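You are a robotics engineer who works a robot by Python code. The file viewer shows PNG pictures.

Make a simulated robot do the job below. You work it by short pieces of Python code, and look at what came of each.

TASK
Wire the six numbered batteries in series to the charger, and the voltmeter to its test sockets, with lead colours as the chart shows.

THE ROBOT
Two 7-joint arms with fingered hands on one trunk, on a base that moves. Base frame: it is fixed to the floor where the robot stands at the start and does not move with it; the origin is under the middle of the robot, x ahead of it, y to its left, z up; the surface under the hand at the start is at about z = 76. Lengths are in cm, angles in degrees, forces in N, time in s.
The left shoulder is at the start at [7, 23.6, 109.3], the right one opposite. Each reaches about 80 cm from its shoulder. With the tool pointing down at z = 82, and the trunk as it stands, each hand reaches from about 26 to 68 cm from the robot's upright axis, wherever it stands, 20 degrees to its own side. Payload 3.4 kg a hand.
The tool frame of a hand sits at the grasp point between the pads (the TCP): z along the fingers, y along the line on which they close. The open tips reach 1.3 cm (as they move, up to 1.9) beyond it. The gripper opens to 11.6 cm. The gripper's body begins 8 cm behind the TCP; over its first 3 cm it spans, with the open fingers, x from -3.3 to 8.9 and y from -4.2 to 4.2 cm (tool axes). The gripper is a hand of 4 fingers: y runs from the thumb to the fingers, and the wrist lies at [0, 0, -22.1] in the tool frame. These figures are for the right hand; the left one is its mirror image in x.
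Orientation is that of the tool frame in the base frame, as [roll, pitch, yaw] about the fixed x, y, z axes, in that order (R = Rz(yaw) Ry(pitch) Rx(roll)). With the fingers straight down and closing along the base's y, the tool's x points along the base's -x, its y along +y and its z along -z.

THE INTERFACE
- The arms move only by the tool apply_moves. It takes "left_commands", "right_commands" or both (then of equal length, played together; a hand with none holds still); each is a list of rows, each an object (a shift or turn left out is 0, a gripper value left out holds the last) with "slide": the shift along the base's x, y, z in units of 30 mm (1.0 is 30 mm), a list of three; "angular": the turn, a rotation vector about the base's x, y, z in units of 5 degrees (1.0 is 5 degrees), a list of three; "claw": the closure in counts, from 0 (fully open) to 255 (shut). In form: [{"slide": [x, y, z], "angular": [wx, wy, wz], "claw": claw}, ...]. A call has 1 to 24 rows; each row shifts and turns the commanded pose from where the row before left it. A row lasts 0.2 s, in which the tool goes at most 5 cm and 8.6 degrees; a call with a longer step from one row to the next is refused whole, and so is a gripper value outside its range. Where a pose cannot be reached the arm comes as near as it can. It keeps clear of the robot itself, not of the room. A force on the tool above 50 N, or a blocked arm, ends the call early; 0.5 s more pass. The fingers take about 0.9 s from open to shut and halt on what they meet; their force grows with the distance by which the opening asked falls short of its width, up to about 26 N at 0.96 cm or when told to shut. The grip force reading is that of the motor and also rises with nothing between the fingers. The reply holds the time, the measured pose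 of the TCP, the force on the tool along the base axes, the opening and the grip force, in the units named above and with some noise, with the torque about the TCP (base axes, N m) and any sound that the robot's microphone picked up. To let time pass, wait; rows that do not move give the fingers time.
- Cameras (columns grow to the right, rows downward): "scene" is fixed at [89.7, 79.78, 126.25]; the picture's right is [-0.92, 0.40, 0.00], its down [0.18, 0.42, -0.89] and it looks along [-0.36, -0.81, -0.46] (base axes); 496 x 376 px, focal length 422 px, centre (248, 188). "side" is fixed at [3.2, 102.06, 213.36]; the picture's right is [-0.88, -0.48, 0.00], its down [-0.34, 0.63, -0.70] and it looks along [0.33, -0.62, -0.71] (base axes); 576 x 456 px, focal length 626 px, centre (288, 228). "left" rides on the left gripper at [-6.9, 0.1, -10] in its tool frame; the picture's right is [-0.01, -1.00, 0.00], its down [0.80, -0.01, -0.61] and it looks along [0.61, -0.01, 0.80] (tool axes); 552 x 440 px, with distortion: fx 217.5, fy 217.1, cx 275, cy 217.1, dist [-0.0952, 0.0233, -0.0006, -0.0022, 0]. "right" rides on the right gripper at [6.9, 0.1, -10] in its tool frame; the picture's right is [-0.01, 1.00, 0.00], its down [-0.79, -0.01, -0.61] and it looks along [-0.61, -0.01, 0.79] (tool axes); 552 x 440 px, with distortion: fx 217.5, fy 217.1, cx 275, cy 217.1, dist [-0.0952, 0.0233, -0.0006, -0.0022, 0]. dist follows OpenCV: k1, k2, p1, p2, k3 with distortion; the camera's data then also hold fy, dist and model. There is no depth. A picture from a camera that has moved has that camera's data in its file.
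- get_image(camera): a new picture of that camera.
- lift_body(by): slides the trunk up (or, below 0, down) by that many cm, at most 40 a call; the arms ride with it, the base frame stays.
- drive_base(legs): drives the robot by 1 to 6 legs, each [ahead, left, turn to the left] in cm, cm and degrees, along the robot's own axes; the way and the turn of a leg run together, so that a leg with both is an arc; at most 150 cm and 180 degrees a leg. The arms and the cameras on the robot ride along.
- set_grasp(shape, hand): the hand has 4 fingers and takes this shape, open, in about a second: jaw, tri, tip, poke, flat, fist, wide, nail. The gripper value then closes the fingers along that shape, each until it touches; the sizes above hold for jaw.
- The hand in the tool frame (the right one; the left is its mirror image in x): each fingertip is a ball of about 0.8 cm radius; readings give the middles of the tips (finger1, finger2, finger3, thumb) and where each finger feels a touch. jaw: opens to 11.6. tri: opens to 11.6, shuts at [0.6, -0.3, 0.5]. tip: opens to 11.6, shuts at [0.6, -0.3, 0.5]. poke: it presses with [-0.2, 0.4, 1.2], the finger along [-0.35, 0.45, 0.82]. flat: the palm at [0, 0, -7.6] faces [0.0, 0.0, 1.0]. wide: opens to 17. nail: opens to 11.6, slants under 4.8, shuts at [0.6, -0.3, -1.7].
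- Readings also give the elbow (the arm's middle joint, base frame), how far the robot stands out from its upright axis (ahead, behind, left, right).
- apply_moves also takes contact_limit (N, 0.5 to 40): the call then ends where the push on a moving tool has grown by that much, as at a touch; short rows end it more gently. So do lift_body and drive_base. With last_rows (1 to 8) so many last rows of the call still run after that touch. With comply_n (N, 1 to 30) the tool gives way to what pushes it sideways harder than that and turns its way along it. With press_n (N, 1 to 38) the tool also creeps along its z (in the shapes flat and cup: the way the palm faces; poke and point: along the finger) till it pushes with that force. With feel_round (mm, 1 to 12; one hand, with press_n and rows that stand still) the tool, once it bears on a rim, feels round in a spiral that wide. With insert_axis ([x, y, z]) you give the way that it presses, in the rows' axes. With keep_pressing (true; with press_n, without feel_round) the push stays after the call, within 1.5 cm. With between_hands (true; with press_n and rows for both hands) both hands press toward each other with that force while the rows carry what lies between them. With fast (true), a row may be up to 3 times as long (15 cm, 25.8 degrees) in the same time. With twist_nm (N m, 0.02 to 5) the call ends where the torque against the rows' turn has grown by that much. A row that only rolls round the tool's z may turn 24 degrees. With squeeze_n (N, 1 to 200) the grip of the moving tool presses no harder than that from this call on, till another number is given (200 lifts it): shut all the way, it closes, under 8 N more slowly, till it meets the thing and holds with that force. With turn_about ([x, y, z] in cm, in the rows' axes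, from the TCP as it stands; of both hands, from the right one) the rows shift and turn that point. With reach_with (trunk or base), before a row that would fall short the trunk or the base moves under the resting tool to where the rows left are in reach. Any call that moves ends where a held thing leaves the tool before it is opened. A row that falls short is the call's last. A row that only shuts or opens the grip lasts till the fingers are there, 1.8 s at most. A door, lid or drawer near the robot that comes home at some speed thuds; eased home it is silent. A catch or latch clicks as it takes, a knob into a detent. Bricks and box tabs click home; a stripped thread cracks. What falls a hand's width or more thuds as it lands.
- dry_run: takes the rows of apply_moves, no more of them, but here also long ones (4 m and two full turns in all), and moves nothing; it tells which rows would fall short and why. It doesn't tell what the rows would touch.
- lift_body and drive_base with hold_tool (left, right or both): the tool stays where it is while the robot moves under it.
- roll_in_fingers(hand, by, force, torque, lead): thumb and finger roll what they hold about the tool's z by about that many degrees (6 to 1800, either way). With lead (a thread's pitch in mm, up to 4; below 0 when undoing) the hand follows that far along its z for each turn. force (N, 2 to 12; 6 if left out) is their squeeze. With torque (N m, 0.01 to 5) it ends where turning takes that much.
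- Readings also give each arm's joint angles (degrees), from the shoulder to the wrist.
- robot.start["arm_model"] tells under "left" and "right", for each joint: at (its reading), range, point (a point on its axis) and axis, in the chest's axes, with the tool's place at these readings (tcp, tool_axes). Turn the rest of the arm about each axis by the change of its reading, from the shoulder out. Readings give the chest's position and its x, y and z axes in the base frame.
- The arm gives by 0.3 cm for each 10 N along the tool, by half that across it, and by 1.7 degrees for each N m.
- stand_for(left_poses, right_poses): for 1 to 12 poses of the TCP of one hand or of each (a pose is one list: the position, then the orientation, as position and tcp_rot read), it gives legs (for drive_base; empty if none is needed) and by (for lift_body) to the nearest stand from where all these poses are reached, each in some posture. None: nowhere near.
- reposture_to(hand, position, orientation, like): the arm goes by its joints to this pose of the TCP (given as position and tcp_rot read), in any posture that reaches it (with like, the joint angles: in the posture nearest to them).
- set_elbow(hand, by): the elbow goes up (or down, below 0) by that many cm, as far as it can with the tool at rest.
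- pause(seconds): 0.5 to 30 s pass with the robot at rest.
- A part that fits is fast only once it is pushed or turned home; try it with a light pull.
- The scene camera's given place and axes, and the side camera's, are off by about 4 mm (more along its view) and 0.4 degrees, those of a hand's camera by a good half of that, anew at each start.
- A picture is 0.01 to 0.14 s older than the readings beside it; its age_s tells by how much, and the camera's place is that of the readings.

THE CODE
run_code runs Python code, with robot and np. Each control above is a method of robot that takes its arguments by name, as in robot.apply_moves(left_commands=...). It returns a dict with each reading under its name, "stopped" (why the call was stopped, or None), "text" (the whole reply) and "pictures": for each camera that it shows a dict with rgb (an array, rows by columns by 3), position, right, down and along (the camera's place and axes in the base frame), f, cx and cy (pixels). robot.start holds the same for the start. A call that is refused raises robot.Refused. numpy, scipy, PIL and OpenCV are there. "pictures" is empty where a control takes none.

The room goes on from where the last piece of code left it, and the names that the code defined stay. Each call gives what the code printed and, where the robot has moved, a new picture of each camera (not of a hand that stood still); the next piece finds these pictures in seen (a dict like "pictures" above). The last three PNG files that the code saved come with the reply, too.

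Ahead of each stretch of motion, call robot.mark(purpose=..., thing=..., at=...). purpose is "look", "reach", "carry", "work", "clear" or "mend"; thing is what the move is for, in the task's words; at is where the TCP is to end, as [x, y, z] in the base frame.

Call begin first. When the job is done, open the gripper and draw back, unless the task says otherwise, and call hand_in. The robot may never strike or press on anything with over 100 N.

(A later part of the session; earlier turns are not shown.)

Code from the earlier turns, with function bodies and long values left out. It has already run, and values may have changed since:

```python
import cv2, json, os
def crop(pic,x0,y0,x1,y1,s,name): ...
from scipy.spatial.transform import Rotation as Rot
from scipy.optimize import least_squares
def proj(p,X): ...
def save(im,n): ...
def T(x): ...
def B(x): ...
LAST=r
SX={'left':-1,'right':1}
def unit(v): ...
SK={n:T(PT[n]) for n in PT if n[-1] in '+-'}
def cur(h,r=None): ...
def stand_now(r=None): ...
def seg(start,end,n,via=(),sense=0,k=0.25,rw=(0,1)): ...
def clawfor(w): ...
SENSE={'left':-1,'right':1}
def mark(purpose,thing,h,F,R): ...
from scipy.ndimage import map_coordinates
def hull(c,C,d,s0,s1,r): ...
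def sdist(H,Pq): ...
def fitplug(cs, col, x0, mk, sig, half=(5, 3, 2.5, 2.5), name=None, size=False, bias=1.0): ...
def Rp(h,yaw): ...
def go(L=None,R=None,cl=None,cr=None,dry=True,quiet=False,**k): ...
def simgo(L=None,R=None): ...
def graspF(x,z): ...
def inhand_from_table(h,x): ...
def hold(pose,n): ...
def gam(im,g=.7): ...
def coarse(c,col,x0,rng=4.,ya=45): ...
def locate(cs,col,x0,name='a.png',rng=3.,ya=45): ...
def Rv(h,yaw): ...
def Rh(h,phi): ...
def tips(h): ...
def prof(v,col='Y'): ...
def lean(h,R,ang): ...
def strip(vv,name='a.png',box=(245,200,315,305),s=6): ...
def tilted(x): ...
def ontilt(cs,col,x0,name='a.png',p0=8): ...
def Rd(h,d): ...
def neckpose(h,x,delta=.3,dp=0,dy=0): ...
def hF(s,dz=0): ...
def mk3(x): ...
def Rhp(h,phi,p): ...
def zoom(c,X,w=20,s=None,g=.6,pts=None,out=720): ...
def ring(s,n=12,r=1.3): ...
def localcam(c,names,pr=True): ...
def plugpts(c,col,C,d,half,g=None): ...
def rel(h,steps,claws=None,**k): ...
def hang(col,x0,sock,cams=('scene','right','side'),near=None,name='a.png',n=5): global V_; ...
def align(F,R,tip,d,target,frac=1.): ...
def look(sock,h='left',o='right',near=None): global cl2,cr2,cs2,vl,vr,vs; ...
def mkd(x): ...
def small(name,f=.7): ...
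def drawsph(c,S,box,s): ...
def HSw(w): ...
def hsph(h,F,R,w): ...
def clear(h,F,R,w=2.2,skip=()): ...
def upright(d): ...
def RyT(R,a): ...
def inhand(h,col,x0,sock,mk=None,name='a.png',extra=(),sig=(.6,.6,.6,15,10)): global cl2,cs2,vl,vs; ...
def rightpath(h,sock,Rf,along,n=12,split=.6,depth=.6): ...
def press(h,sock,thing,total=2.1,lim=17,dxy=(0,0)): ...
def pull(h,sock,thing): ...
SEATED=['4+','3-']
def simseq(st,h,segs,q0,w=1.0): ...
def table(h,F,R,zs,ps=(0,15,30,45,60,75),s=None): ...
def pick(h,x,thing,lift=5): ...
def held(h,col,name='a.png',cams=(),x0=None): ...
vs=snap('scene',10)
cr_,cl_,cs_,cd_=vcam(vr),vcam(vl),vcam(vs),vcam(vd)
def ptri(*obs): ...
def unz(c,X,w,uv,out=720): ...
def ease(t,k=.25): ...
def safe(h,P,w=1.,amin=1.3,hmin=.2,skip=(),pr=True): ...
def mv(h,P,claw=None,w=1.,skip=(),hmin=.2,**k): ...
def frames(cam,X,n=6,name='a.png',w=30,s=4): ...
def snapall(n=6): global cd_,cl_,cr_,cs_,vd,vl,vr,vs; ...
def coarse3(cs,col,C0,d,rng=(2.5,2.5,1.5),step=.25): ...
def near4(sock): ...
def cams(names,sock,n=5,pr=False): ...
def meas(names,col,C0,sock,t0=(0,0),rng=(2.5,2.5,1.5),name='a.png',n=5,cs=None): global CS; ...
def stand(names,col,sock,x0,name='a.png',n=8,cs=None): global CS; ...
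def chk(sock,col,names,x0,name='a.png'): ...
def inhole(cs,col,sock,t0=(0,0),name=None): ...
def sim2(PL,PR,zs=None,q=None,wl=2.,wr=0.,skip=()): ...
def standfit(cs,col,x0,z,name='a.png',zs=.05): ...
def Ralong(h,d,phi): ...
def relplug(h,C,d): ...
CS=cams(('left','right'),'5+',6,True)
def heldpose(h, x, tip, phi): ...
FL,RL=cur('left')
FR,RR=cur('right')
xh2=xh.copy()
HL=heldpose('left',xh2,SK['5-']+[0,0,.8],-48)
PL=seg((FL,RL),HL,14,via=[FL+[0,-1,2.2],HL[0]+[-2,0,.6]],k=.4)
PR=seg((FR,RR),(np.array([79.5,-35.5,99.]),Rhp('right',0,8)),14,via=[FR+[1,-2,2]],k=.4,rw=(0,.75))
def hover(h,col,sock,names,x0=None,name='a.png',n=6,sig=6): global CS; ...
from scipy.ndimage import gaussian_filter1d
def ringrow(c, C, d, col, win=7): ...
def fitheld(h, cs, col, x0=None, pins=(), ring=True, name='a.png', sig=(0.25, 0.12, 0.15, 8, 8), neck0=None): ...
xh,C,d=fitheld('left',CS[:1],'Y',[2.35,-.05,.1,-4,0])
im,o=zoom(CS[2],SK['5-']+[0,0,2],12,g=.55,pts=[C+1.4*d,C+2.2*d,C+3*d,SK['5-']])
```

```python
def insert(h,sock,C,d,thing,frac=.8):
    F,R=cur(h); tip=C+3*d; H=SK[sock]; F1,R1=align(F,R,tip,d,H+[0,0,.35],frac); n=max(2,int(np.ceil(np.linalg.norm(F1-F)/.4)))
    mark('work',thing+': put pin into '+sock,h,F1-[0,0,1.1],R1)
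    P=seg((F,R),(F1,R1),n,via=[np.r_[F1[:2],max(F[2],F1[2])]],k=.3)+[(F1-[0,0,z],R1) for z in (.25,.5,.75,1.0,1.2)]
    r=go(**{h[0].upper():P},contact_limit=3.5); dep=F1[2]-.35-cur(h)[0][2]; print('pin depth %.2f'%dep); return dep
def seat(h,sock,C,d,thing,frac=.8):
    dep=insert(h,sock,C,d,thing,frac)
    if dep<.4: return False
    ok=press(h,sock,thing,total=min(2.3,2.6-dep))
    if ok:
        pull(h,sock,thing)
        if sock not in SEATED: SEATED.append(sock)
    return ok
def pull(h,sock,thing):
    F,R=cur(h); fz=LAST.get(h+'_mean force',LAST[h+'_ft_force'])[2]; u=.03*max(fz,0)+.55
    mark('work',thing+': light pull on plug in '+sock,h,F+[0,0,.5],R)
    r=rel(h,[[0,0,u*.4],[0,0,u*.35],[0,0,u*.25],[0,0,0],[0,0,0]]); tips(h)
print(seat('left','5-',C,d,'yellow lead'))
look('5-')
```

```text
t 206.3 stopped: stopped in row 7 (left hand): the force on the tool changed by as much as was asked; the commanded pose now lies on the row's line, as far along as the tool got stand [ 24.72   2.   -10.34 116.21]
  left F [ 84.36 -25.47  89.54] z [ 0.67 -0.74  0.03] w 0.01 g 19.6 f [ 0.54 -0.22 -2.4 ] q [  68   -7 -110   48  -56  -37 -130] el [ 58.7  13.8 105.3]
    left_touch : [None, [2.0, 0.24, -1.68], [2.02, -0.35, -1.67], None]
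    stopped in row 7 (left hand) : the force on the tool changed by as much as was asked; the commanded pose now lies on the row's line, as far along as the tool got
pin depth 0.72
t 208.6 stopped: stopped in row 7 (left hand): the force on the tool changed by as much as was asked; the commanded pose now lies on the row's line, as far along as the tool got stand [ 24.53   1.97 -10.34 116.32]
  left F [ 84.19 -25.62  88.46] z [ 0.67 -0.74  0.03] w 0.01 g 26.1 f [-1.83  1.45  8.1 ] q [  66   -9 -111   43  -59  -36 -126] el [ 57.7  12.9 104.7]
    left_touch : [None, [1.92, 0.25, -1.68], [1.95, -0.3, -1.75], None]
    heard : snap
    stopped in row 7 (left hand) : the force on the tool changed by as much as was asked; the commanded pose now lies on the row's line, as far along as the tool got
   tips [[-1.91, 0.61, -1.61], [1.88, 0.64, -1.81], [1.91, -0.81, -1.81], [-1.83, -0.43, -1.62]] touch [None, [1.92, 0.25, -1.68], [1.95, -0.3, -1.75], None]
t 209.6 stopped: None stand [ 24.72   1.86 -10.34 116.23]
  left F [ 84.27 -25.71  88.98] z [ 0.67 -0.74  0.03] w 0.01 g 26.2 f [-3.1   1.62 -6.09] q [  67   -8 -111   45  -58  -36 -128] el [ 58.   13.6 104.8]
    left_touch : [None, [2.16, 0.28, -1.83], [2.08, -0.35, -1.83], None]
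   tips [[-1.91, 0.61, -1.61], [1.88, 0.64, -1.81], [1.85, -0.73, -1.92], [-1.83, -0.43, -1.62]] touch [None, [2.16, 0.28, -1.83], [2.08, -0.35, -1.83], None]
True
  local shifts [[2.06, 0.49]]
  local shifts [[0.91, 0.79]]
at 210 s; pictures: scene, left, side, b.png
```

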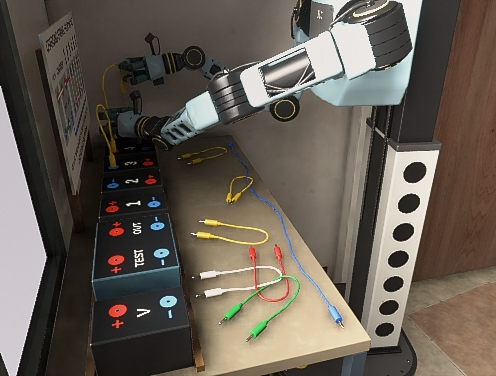

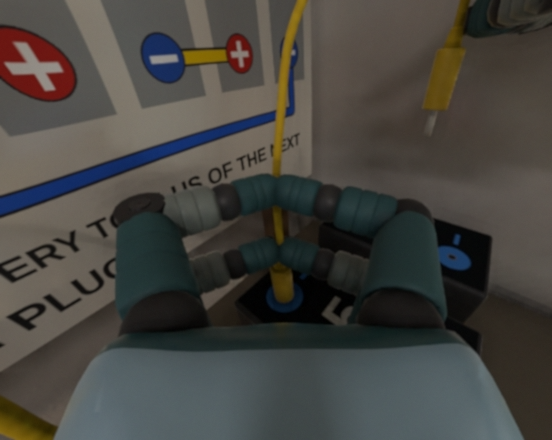

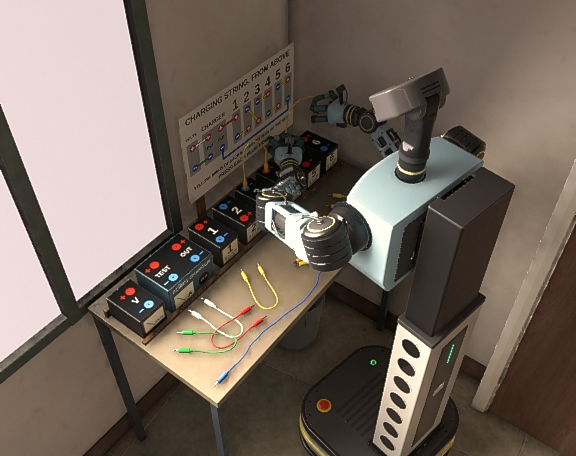

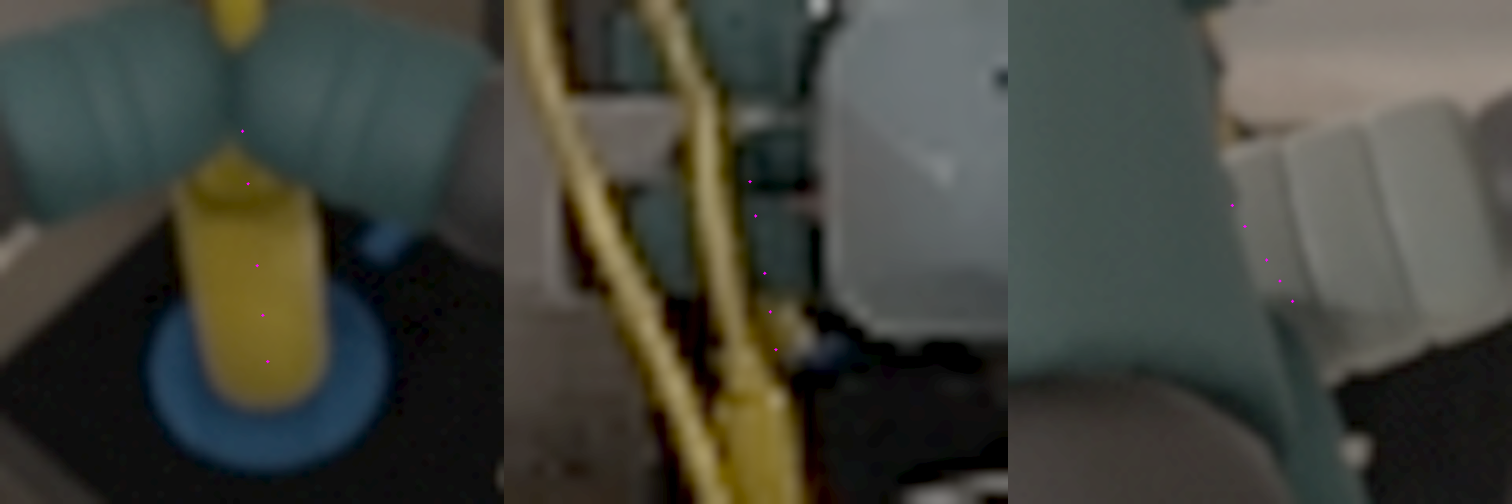

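```python
def pull(h,sock,thing):
    F,R=cur(h); fz=LAST.get(h+'_mean force',LAST[h+'_ft_force'])[2]; u=.03*max(fz,0)+.44
    mark('work',thing+': light pull on plug in '+sock,h,F+[0,0,.4],R)
    r=rel(h,[[0,0,u*.4],[0,0,u*.35],[0,0,u*.25],[0,0,0],[0,0,0]]); tips(h)
FR,RR=cur('right')
xa=meas(('left','right','scene'),'Y',FR+[.9,.4,-2.4],'6+',(0,0),rng=(1,1,.75))
C,d=mk3(xa); v=relplug('right',C,d); print(C+3*d-FR)
```

```text
fit [ 80.18 -35.24  96.4   -0.19   6.68] bias -0.35 n [156, 37, 22] rms 0.15 
score 1.85 tip rel 6+ [-4.01  1.01  8.39] d [-0.    0.12 -0.99]
axis in hand y -0.08 z 0.91 along 2.48 d [-0.98 -0.12  0.14]
[ 0.91  0.71 -5.44]
at 210 s; pictures: a.png
```

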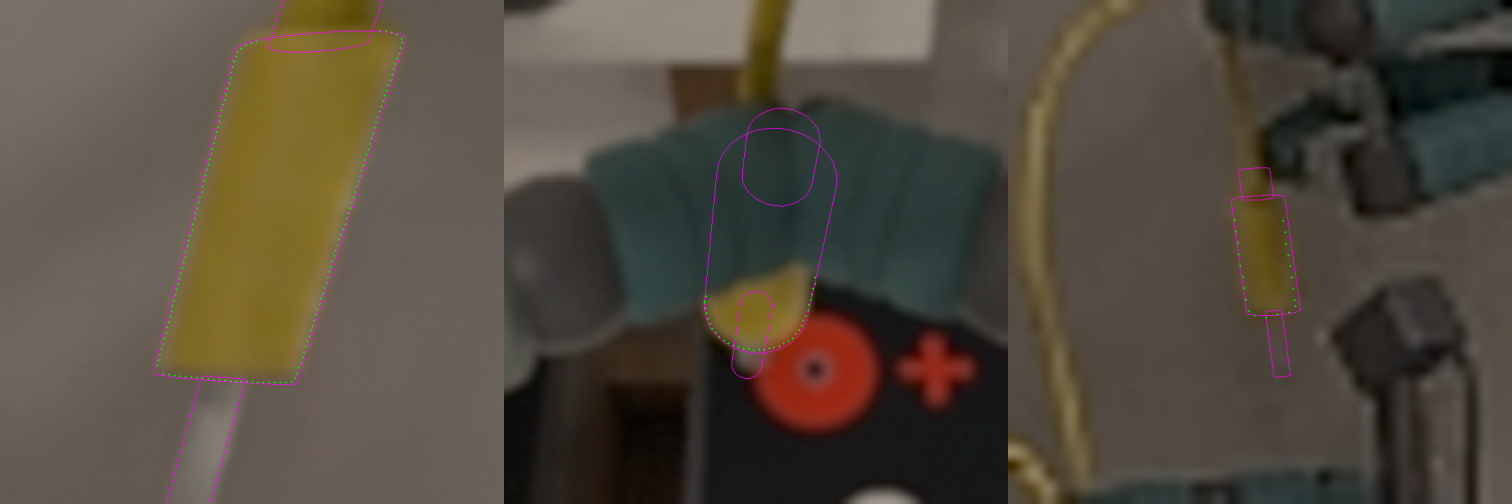

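```python
FL,RL=cur('left'); tipA=C+3*d
PL=hold((FL,RL),2)+seg((FL,RL),(np.array([75.5,-17.5,92.]),Rhp('left',-55,10)),10,via=[FL-3.2*RL[:,2]+[0,0,1.2],FL+[-7.5,1.5,2.5]],k=.4,rw=(0,.6))
A1=align(FR,RR,tipA,d,SK['6+']+[0,0,.9],.6)
PR=hold((FR,RR),5)+seg((FR,RR),A1,11,via=[A1[0]+[-.5,0,2.5]],k=.4)
sim2(PL,PR,wl=2.); assert sim2.worst>.3
mark('carry','yellow lead: let go at 5-, other plug to 6+','right',*A1)
go(L=PL,R=PR,cl=clawfor(2.0)); tips('right')
xa=meas(('left','right','scene'),'Y',SK['6+']+[0,0,3.9],'6+',(0,2),rng=(1,1,.75))
```

```text
left [  83   19 -117   97  -30  -39 -148] psi 117 m 14 j 7 arm {} hand {'boxes': 0.6, 'chart': 2.9, '4+': 1.4, '5-': 0.6}
   right [ 11  14   0  94  35 -25  65] psi 11 m 32 j 3 arm {} hand {}
   between 4.9 (row 5)
t 215.3 stopped: None stand [ 24.78   1.93 -10.34 116.24]
  left F [ 75.43 -17.59  92.24] z [ 0.57 -0.8  -0.17] w 1.97 g 0.0 f [ 0.86 -0.38  0.7 ] q [  82   19 -115   98  -29  -40 -151] el [ 62.4  25.6 111.3]
  right F [ 83.21 -36.12  91.4 ] z [ 0.99 -0.   -0.14] w 0.0 g 26.2 f [ 0.11  1.33 -0.3 ] q [ 11  14   0  95  35 -26  65] el [ 33.6 -29.9  90.9]
   tips [[1.96, 0.73, -1.6], [-1.95, 0.4, -1.99], [-1.89, -0.4, -2.02], [1.87, -0.4, -1.71]] touch None
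fit [ 84.22 -35.83  88.95  -0.57   5.92] bias -0.01 n [29, 32, 12] rms 0.17 
score 0.90 tip rel 6+ [0.02 0.39 0.94] d [-0.01  0.1  -0.99]
at 215 s; pictures: scene, right, left, side, a.png
```

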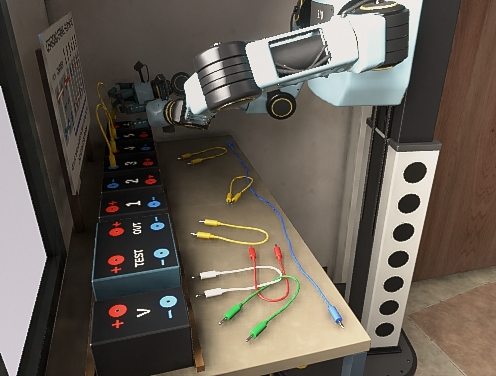

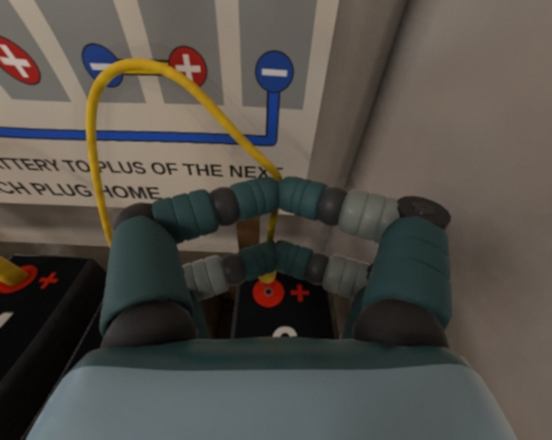

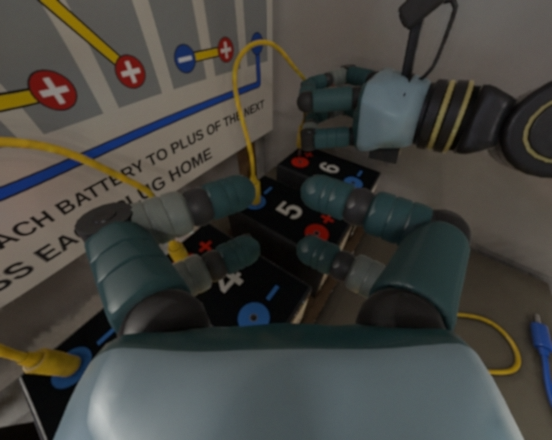

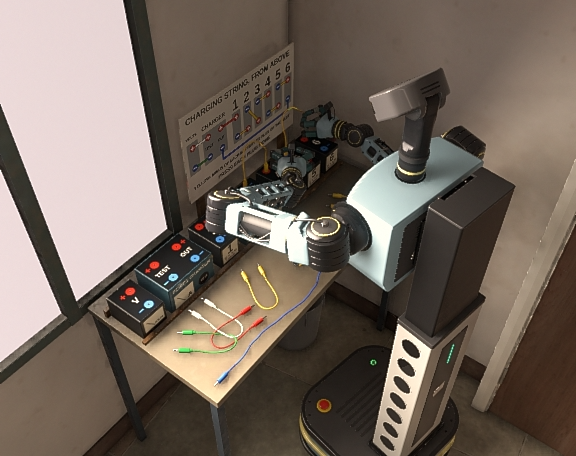

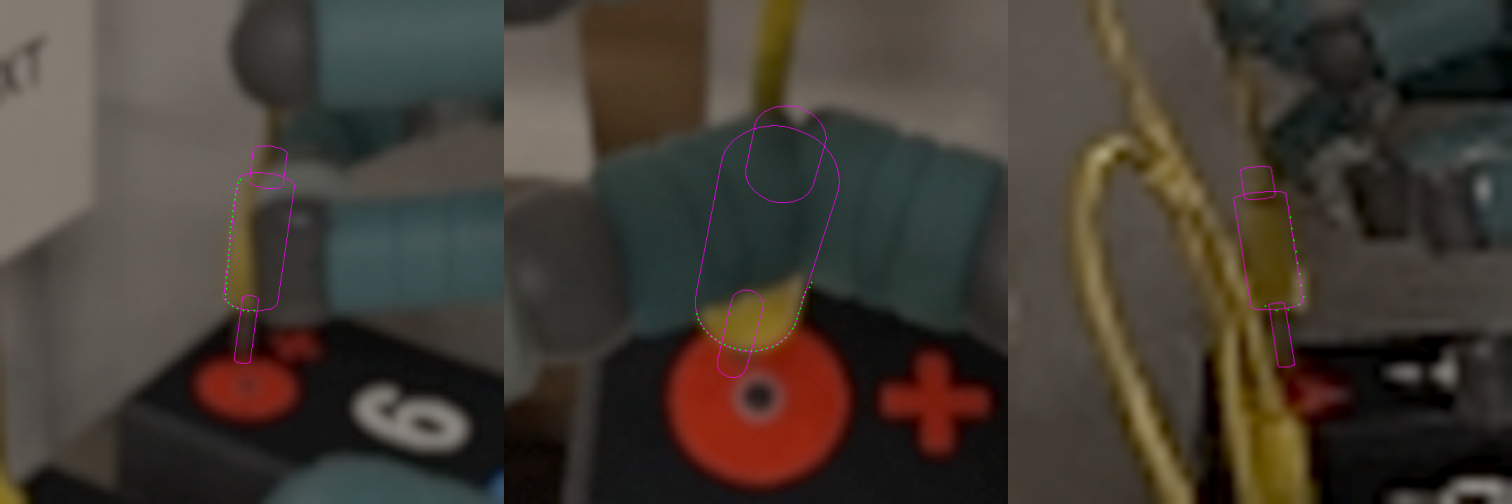

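```python
C,d=mk3(xa); CS=cams(('right','left'),'6+',14,True)
Z=[zoom(c,SK['6+']+[0,0,1.5],w,g=.7,pts=[SK['6+']+[0,0,z] for z in (0,.9,1.7,2.5)]) for c,w in zip(CS,(20,18))]
print([z[1] for z in Z]); save(np.hstack([z[0] for z in Z]),'a.png')
```

```text
local shifts [[0.67, 0.01]]
  local shifts [[0.69, 0.28], [1.45, -0.72], [1.16, -0.32]]
[(249, 262, 18), (283, 134, 20)]
at 215 s; pictures: a.png
```

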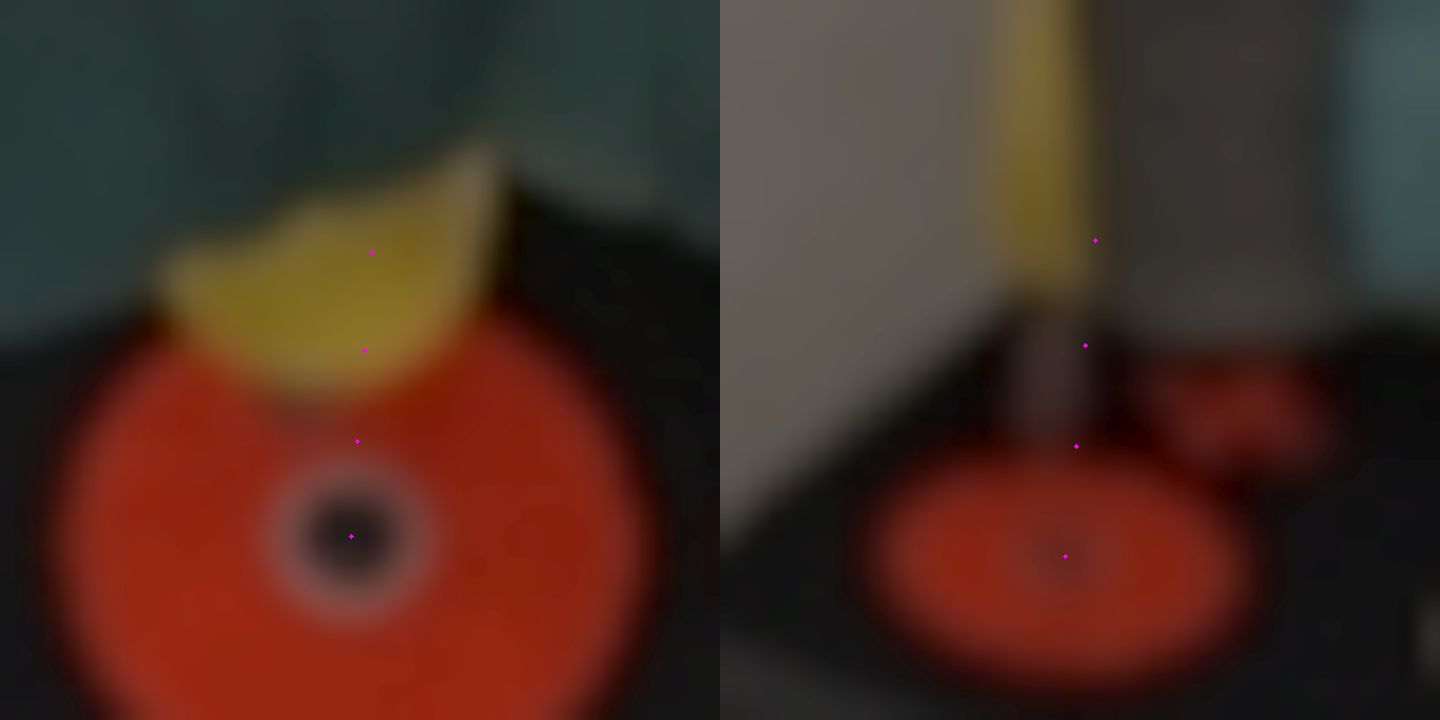

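```python
F,R=cur('right'); mark('work','yellow lead: put pin into 6+','right',F+[-.13,-.25,-1.55],R)
rel('right',[[-.07,-.13,-.2],[-.06,-.12,-.25],[0,0,-.25],[0,0,-.3],[0,0,-.3],[0,0,-.25]],contact_limit=3); tips('right')
CS=cams(('right','left','scene'),'6+',6,True)
xi=inhole(CS,'Y','6+',(0,3),'a.png'); small('a.png')
```

```text
t 217.1 stopped: None stand [ 24.75   1.95 -10.34 116.25]
  right F [ 83.1  -36.61  90.  ] z [ 0.99 -0.   -0.14] w 0.0 g 26.1 f [-0.18 -0.13  1.7 ] q [ 10  15  -1  93  38 -22  64] el [ 33.2 -30.9  91. ]
   tips [[1.96, 0.73, -1.6], [-1.95, 0.4, -1.99], [-1.89, -0.4, -2.02], [1.87, -0.4, -1.71]] touch None
  local shifts []
  local shifts [[0.98, 0.89], [1.85, -0.48], [1.39, -0.15]]
fit [ 0.51 10.    0.5   0.05 -0.01] bias 0.07 n [25, 28, 13] rms 0.16
at 217 s; pictures: scene, right, side, a.png
```

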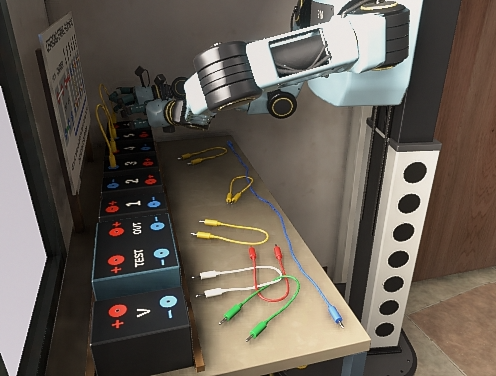

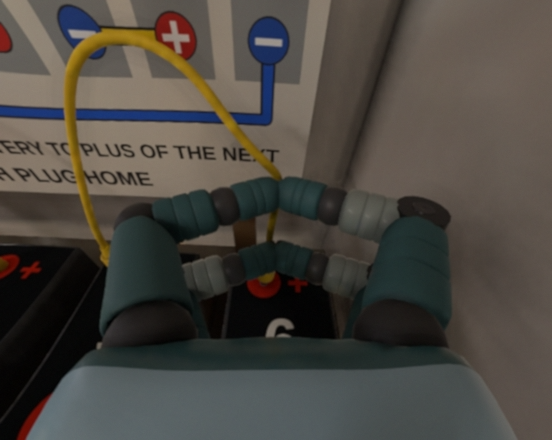

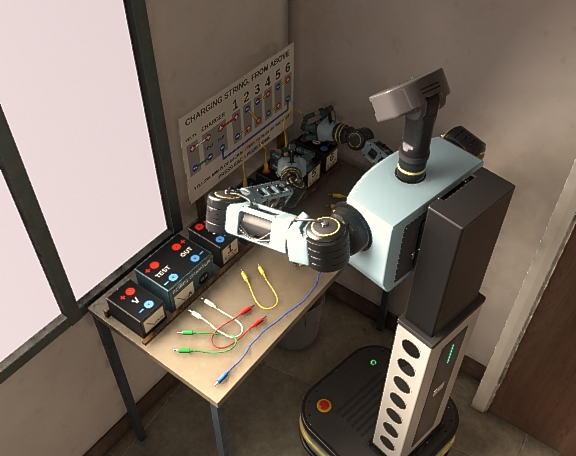

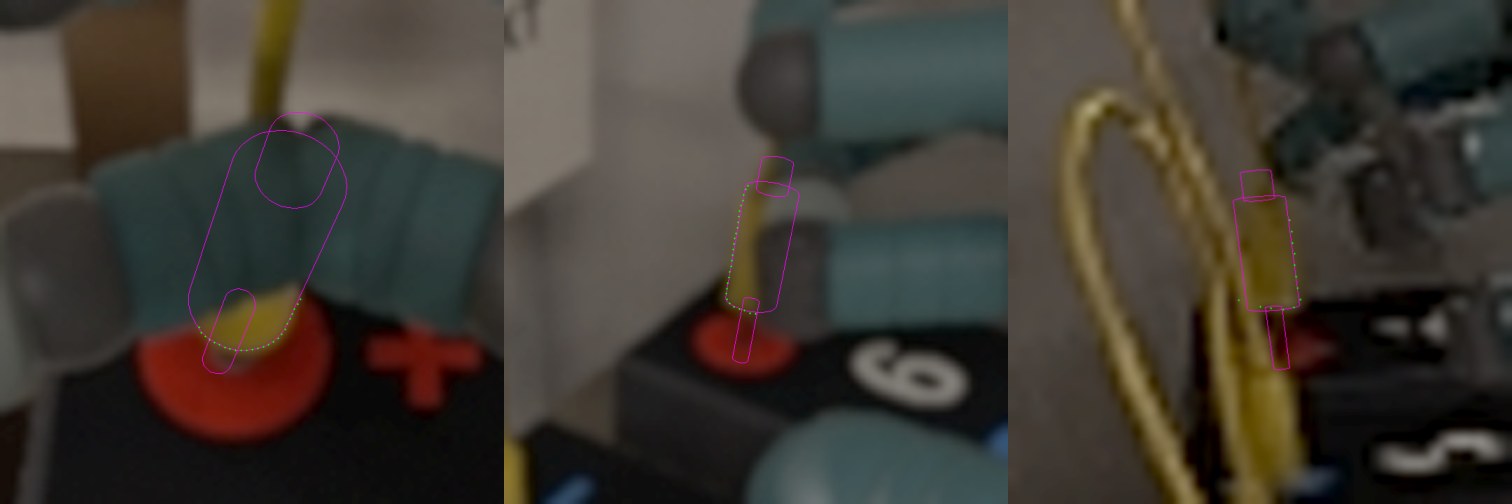

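```python
F,R=cur('right'); mark('work','yellow lead: press plug home in 6+','right',F+[.1,.35,-1.3],R)
rel('right',[[.08,.2,-.1],[.06,.18,-.2],[0,0,-.25],[0,0,-.25],[0,0,-.2],[0,0,0],[0,0,0]],contact_limit=8); tips('right')
CS=cams(('right','left','scene'),'6+',6)
save(cv2.resize(np.hstack([zoom(c,SK['6+']+[0,0,3],w,g=.65,pts=[SK['6+']+[0,0,z] for z in (0,1,2.8)])[0] for c,w in zip(CS,(60,45,20))]),None,fx=.7,fy=.7),'a.png')
```

```text
t 219.1 stopped: stopped in row 7 (right hand): the force on the tool changed by as much as was asked; the commanded pose now lies on the row's line, as far along as the tool got stand [ 24.59   2.02 -10.34 116.3 ]
  right F [ 83.43 -36.07  89.25] z [ 0.99 -0.01 -0.14] w 0.0 g 26.6 f [ 0.   -0.37  9.13] q [ 11  14  -1  91  38 -22  64] el [ 33.6 -30.4  90.6]
    stopped in row 7 (right hand) : the force on the tool changed by as much as was asked; the commanded pose now lies on the row's line, as far along as the tool got
   tips [[1.96, 0.73, -1.6], [-1.95, 0.4, -1.99], [-1.89, -0.4, -2.02], [1.87, -0.4, -1.71]] touch None
at 220 s; pictures: scene, right, side, a.png
```

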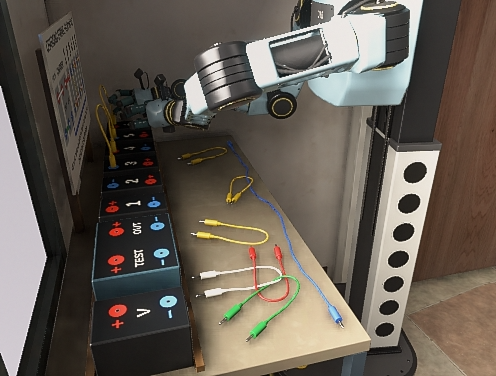

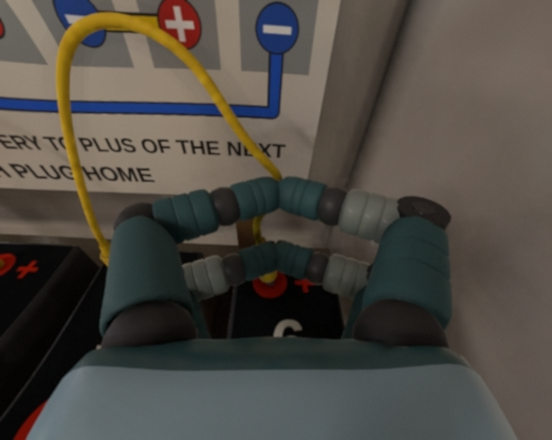

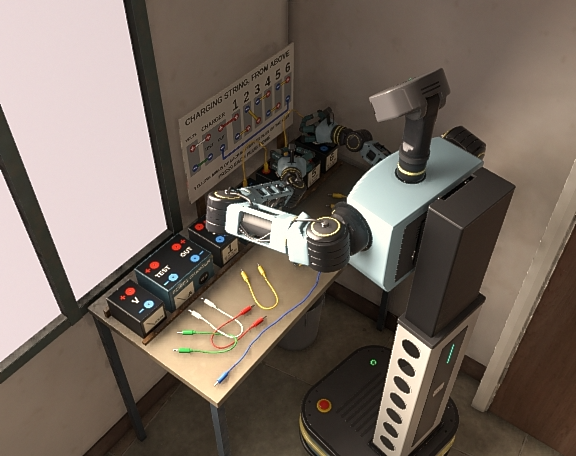

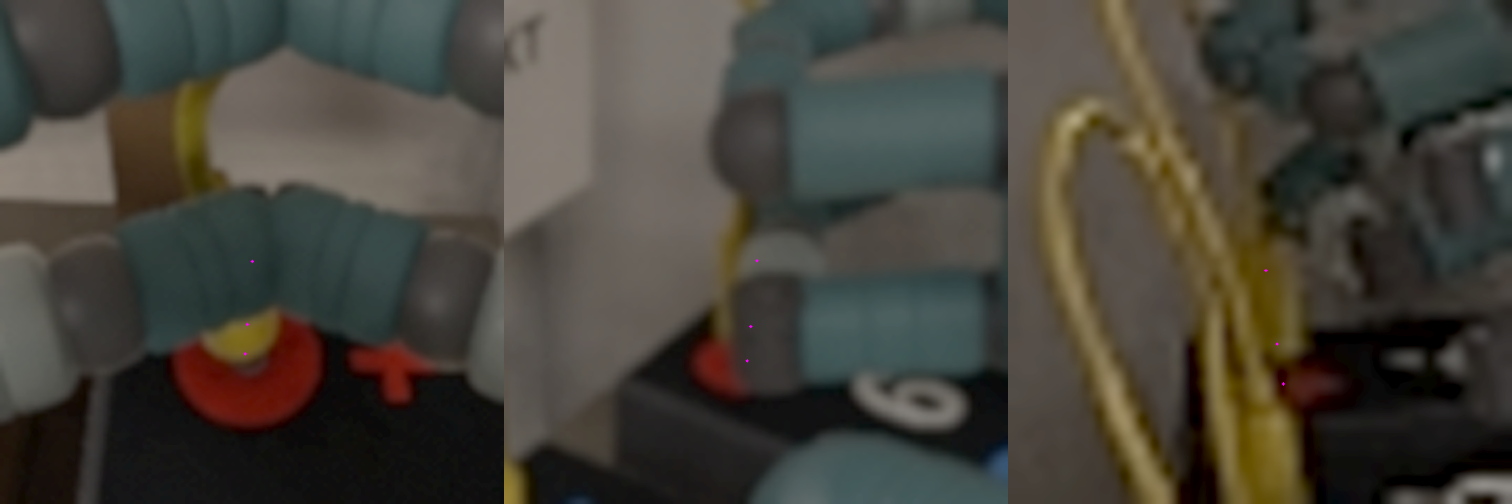

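```python
F,R=cur('right'); R2=Rhp('right',0,4); F2=SK['6+']+[0,.05,4.5]
mark('mend','yellow lead: grip the plug in 6+ by its neck','right',F2,R2)
P=[(F+[0,0,.3],R)]*2+seg((F+[0,0,.3],R),(F2,R2),4,k=.4)
mv('right',P,claw=clawfor(1.9),w=1.9)
CS=cams(('right','left','scene'),'6+',6)
xi=inhole(CS[:2],'Y','6+',(-3,-3),'a.png'); small('a.png')
d=unit([xi[0]/57.3,xi[1]/57.3,-1]); C=SK['6+']+[xi[3],xi[4],0]+(xi[2]-3)*d; v=relplug('right',C,d)
```

```text
sim q [ 12  17  -5  87  46 -13  62] m 37 j 3 arm {} hand {'boxes': 2.2, 'wall': 2.4} other 11.6
t 221.5 stopped: None stand [ 24.63   1.88 -10.34 116.29]
  right F [ 84.03 -35.72  89.61] z [ 1.    0.   -0.07] w 1.95 g 0.2 f [ 0.33 -0.15  0.7 ] q [ 11  17  -5  88  46 -14  62] el [ 33.3 -31.7  91.2]
fit [ 0.41 -1.37  0.58  0.12  0.01] bias -0.13 n [91, 5] rms 0.17 
axis in hand y 0.07 z 0.23 along 2.16 d [-1.    0.02  0.08]
at 222 s; pictures: scene, right, side, a.png
```

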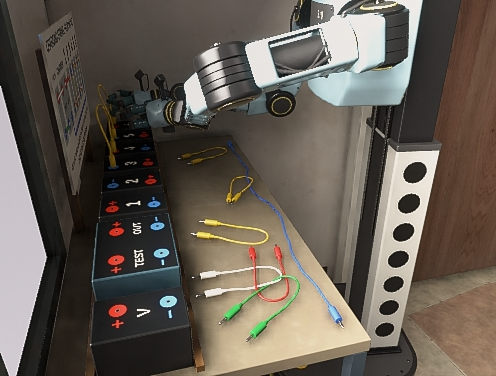

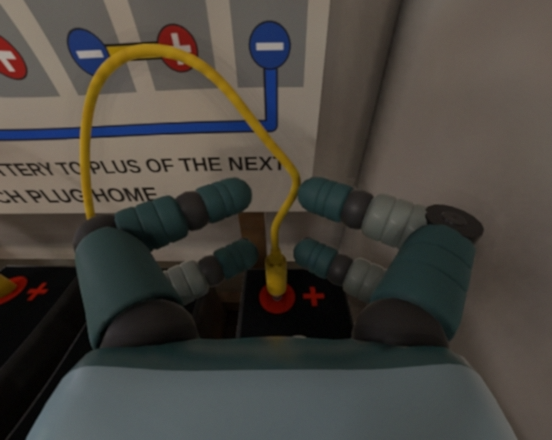

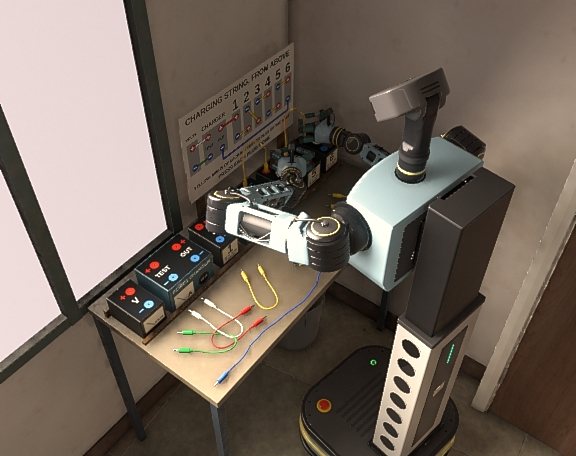

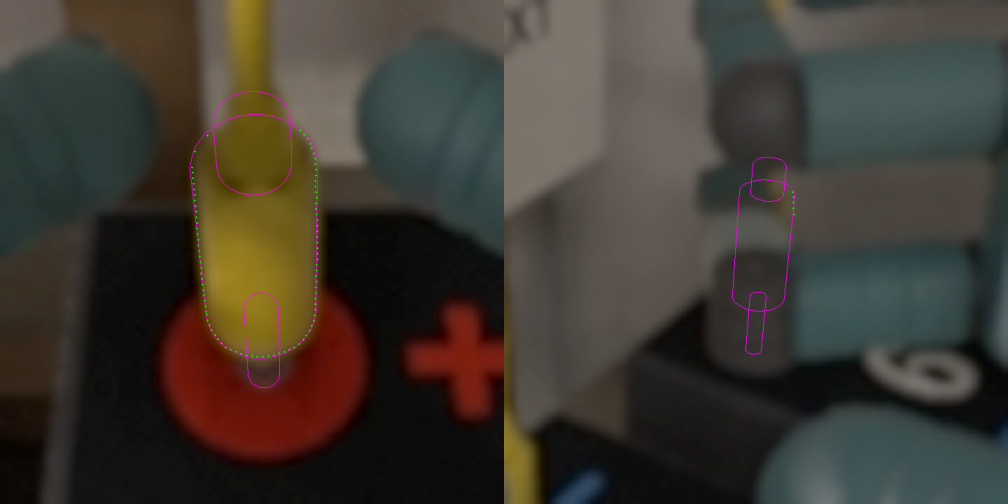

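```python
rel('right',[[.1,-.08,.08],[0,0,0],[0,0,0],[0,0,0]],claws=[None,255,255,255],squeeze_n=200); tips('right')
tz=np.mean([t[2] for t in LAST['right_touch'][1:3]]); print(tz)
if tz<-1.45:
    ok=press('right','6+','yellow lead',total=2.0)
    if ok: pull('right','6+','yellow lead'); SEATED.append('6+')
look('6+','right','left')
```

```text
t 223.4 stopped: None stand [ 24.61   1.9  -10.34 116.3 ]
  right F [ 84.22 -35.91  89.75] z [ 1.    0.   -0.07] w 0.0 g 26.1 f [-0.19 -0.28  0.15] q [ 12  17  -5  88  46 -14  62] el [ 33.4 -31.4  91.3]
    right_touch : [None, [-1.93, 0.19, -1.66], [-1.85, -0.42, -1.77], None]
   tips [[1.88, 0.66, -1.63], [-1.94, 0.62, -1.94], [-1.94, -0.85, -1.74], [1.92, -0.45, -1.75]] touch [None, [-1.93, 0.19, -1.66], [-1.85, -0.42, -1.77], None]
-1.7149999999999999
t 225.3 stopped: stopped in row 7 (right hand): the force on the tool changed by as much as was asked; the commanded pose now lies on the row's line, as far along as the tool got stand [ 24.67   1.92 -10.34 116.21]
  right F [ 84.04 -36.02  88.73] z [ 1.    0.   -0.07] w 0.0 g 26.4 f [-2.45 -2.58  0.9 ] q [ 12  18  -6  87  47 -12  62] el [ 33.6 -31.8  91.3]
    right_touch : [None, [-1.86, 0.12, -1.76], [-1.95, -0.33, -1.64], None]
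    stopped in row 7 (right hand) : the force on the tool changed by as much as was asked; the commanded pose now lies on the row's line, as far along as the tool got
   tips [[1.88, 0.66, -1.63], [-1.94, 0.62, -1.94], [-1.94, -0.85, -1.74], [1.92, -0.45, -1.75]] touch [None, [-1.86, 0.12, -1.76], [-1.95, -0.33, -1.64], None]
  local shifts [[1.14, 1.34]]
  local shifts [[0.71, -0.34], [1.01, -0.49]]
at 225 s; pictures: scene, right, side, b.png
```

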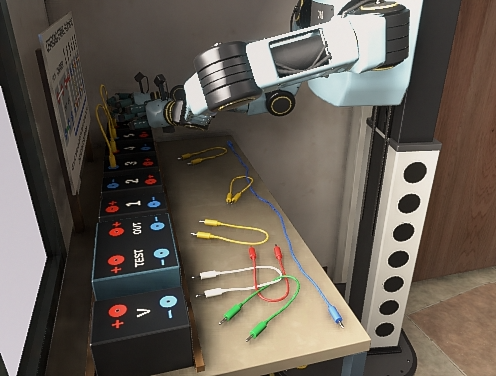

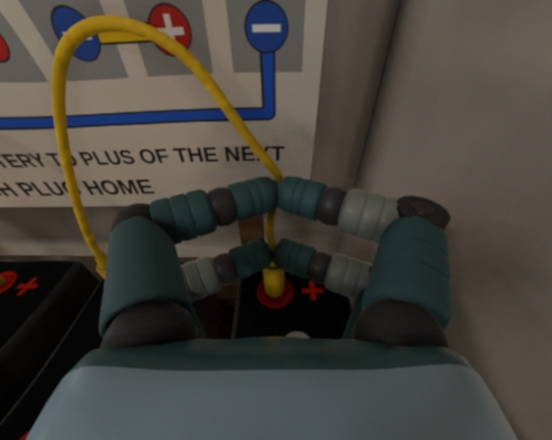

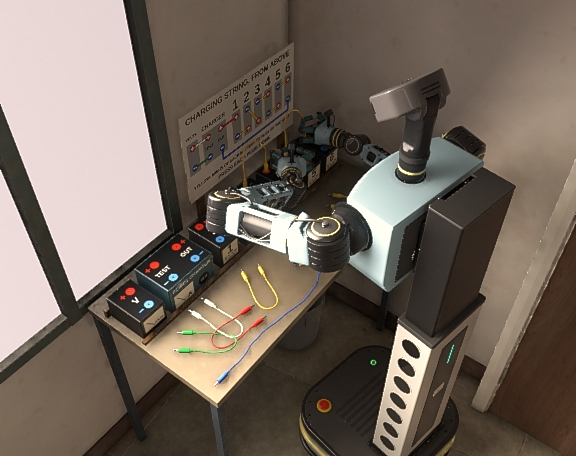

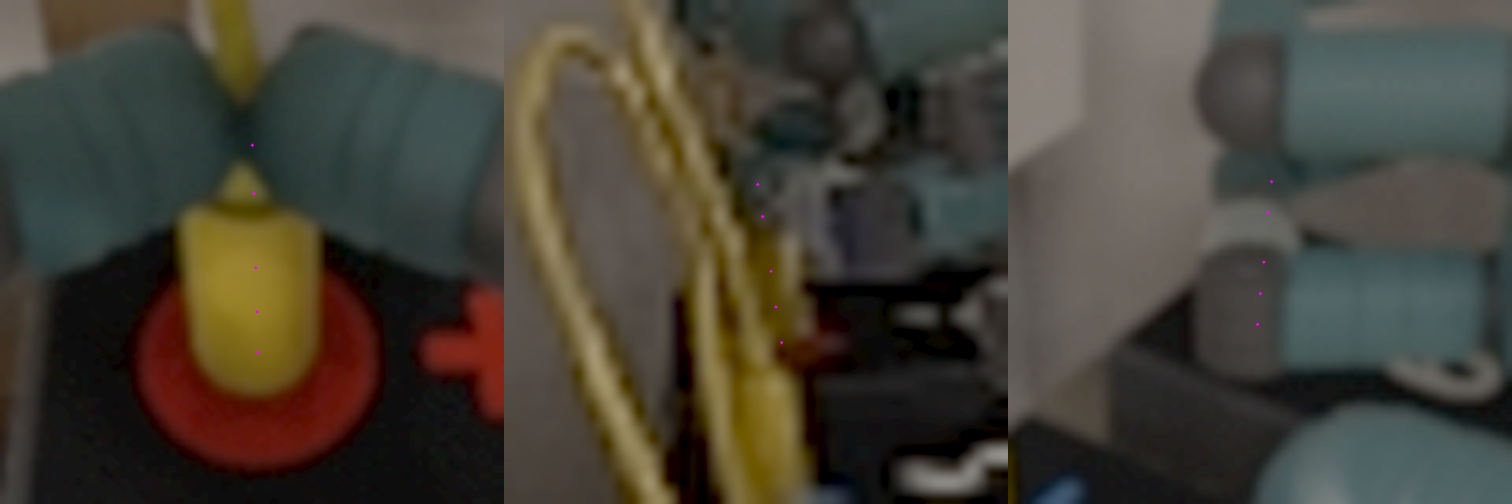

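```python
ok=press('right','6+','yellow lead',total=1.5,lim=24,dxy=(-.08,-.1))
if ok: pull('right','6+','yellow lead'); SEATED.append('6+')
look('6+','right','left')
```

```text
t 226.8 stopped: None stand [ 24.17   2.19 -10.34 116.31]
  right F [ 84.1  -36.1   88.38] z [ 1.   -0.   -0.07] w 0.0 g 25.6 f [-2.02  0.01 22.4 ] q [ 12  20  -8  85  50 -10  61] el [ 33.6 -32.5  91.8]
    right_touch : [None, [-1.92, 0.07, -1.7], [-1.88, -0.34, -1.69], None]
    heard : snap
   tips [[1.88, 0.66, -1.63], [-1.94, 0.62, -1.94], [-1.94, -0.85, -1.74], [1.92, -0.45, -1.75]] touch [None, [-1.92, 0.07, -1.7], [-1.88, -0.34, -1.69], None]
t 227.8 stopped: None stand [ 24.66   2.01 -10.35 116.38]
  right F [ 84.04 -36.12  88.59] z [ 1.   -0.   -0.07] w 0.0 g 26.0 f [-3.43 -1.09  3.93] q [ 12  19  -6  86  48 -12  62] el [ 33.6 -32.1  91.1]
    right_touch : [None, [-1.88, 0.03, -1.7], [-1.94, -0.36, -1.73], None]
   tips [[1.88, 0.66, -1.63], [-1.94, 0.62, -1.94], [-1.94, -0.85, -1.74], [1.92, -0.45, -1.75]] touch [None, [-1.88, 0.03, -1.7], [-1.94, -0.36, -1.73], None]
  local shifts [[2.02, -0.04]]
  local shifts [[0.72, -0.04], [0.59, -0.29]]
at 228 s; pictures: scene, side, b.png
```

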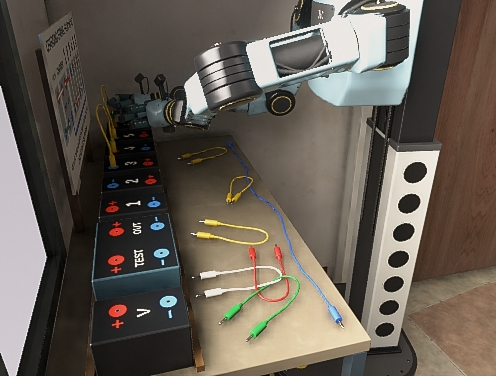

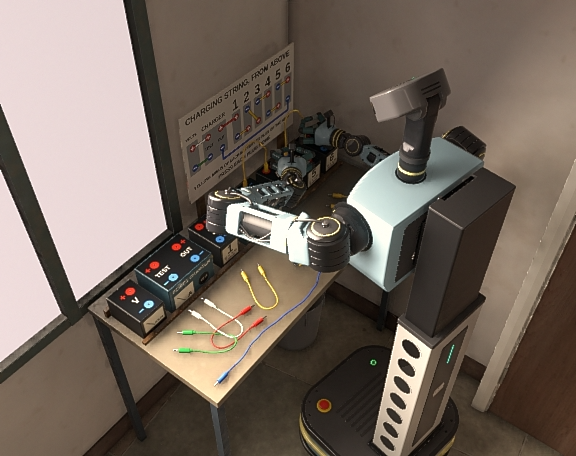

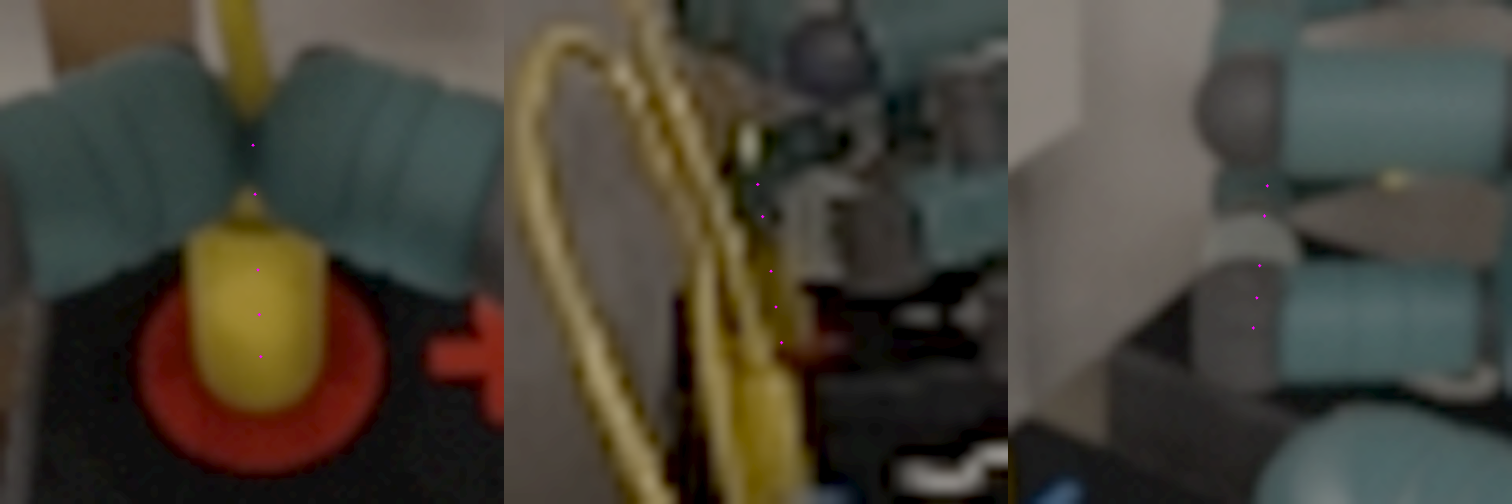

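```python
r=rel('right',[[0,0,.25],[0,0,.25],[0,0,0],[0,0,0]]); tips('right')
def pull(h,sock,thing):
    F,R=cur(h); fz=LAST.get(h+'_mean force',LAST[h+'_ft_force'])[2]; u=.052*max(fz,0)+.33
    mark('work',thing+': light pull on plug in '+sock,h,F+[0,0,.4],R)
    r=rel(h,[[0,0,u*.4],[0,0,u*.35],[0,0,u*.25],[0,0,0],[0,0,0]]); tips(h)
snapall(6)
x4=locate([cs_],'Y',[62.4,-22.6,27.8],'a.png',rng=1.5); x4b=locate([cs_],'Y',[64.65,-27.35,27.8],None,rng=1.5)
crop(gam(vs['pic']['rgb']),165,130,275,215,10,'b.png')
h='right'; st=stand_now(); Rg=Rv(h,x4[2]); Fg=graspF(x4,77.2); F,R=cur(h)
for zs in (116,120,124,127):
    print(zs); B0=(F+[-9,2,2.5],R); Hh=(np.array([72,-20,102.]),Rhp(h,42,14))
    simseq(st,h,[('off',seg((F,R),B0,6),zs),('down',seg(B0,(Fg+[0,0,2.6],Rg),24,via=[B0[0]+[-8,4,5],Fg+[0,0,12]],sense=-SENSE[h],k=.03)+[(Fg,Rg)],zs),('flip',seg((Fg+[0,0,3],Rg),Hh,24,via=[Fg+[0,0,20]],sense=SENSE[h],k=.03),zs),('5+',seg(Hh,(hF('5+',.3),Rhp(h,10,5)),10),zs)],LAST[h+'_joint angles'])
```

```text
t 229.2 stopped: None stand [ 24.64   1.93 -10.34 116.19]
  right F [ 84.02 -36.04  88.86] z [ 1.    0.   -0.07] w 0.0 g 4.9 f [-3.27 -0.42  0.02] q [ 11  18  -6  87  48 -12  62] el [ 33.7 -32.   91.5]
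    right_touch : [None, [-2.15, 0.05, -1.62], [-2.09, -0.41, -1.55], None]
   tips [[1.85, 0.67, -1.55], [-1.97, 0.5, -1.91], [-1.97, -0.95, -1.64], [1.92, -0.45, -1.75]] touch [None, [-2.15, 0.05, -1.62], [-2.09, -0.41, -1.55], None]
fit [ 62.04 -22.88  26.49] bias -0.13 n [20] rms 0.14 
fit [ 64.19 -27.61  24.96] bias -0.14 n [20] rms 0.15 
116
   off q [ -7  13   4 112  40 -21  65] psi 11..17 m 31 j 5 arm {'wall': 5.9} hand {'6+': 0.5, 'wall': 2.9, 'boxes': 1.7}
   down q [ 25  48 -50 113  49 -91 -76] psi 10..64 m 5 j 10 arm {'wall': -5.9} hand {'table': 0.4}
   flip q [ 11  14   3 122  66 -70  55] psi 10..63 m 8 j 6 arm {'wall': -6.2} hand {}
   5+ q [ -6   0   2 109  54 -28  38] psi -1..10 m 22 j 6 arm {} hand {'boxes': 2.7}
120
   off q [ -8  18  -1 106  43 -12  65] psi 18..28 m 38 j 10 arm {'wall': 4.1} hand {'6+': 0.5, 'wall': 2.9, 'boxes': 1.7}
   down q [ 24  46 -54 108  46 -85 -78] psi 14..65 m 9 j 10 arm {'wall': -5.3} hand {'table': 0.4}
   flip q [  6  28  -5 119  74 -53  54] psi 26..65 m 11 j 7 arm {'wall': -7.0} hand {}
   5+ q [ -6  13  -7 102  64 -14  38] psi 15..26 m 25 j 5 arm {'wall': 2.7} hand {'boxes': 2.7}
124
   off q [ -7  24  -8  98  11  -1 102] psi 27..38 m 45 j 20 arm {'wall': 2.6} hand {'6+': 0.5, 'wall': 2.9, 'boxes': 1.7}
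   down q [ 33  47 -69 101  49 -75 -74] psi 27..75 m 14 j 11 arm {'wall': -6.8} hand {'table': 0.4}
   flip q [ 13  54 -28 115  92 -25  50] psi 58..75 m 14 j 7 arm {'wall': -7.0} hand {}
   5+ q [  2  32 -29  93  79   8  41] psi 37..58 m 29 j 23 arm {'wall': -6.1} hand {'boxes': 2.7}
127
   off q [ -6  26 -12  92  37   5  77] psi 30..42 m 48 j 27 arm {'wall': 2.8} hand {'6+': 0.5, 'wall': 2.9, 'boxes': 1.7}
   down q [ 21  40 -56  95  41 -77 -82] psi 13..63 m 19 j 22 arm {'wall': -3.1} hand {'table': 0.4}
   flip q [  0  15   0 112  72 -58  36] psi 13..63 m 17 j 8 arm {'wall': -4.5} hand {}
   5+ q [ -4  -6   8  86  91 -28  -9] psi -9..13 m 17 j 9 arm {} hand {'boxes': 2.7}
at 229 s; pictures: scene, right, side, a.png, b.png
```

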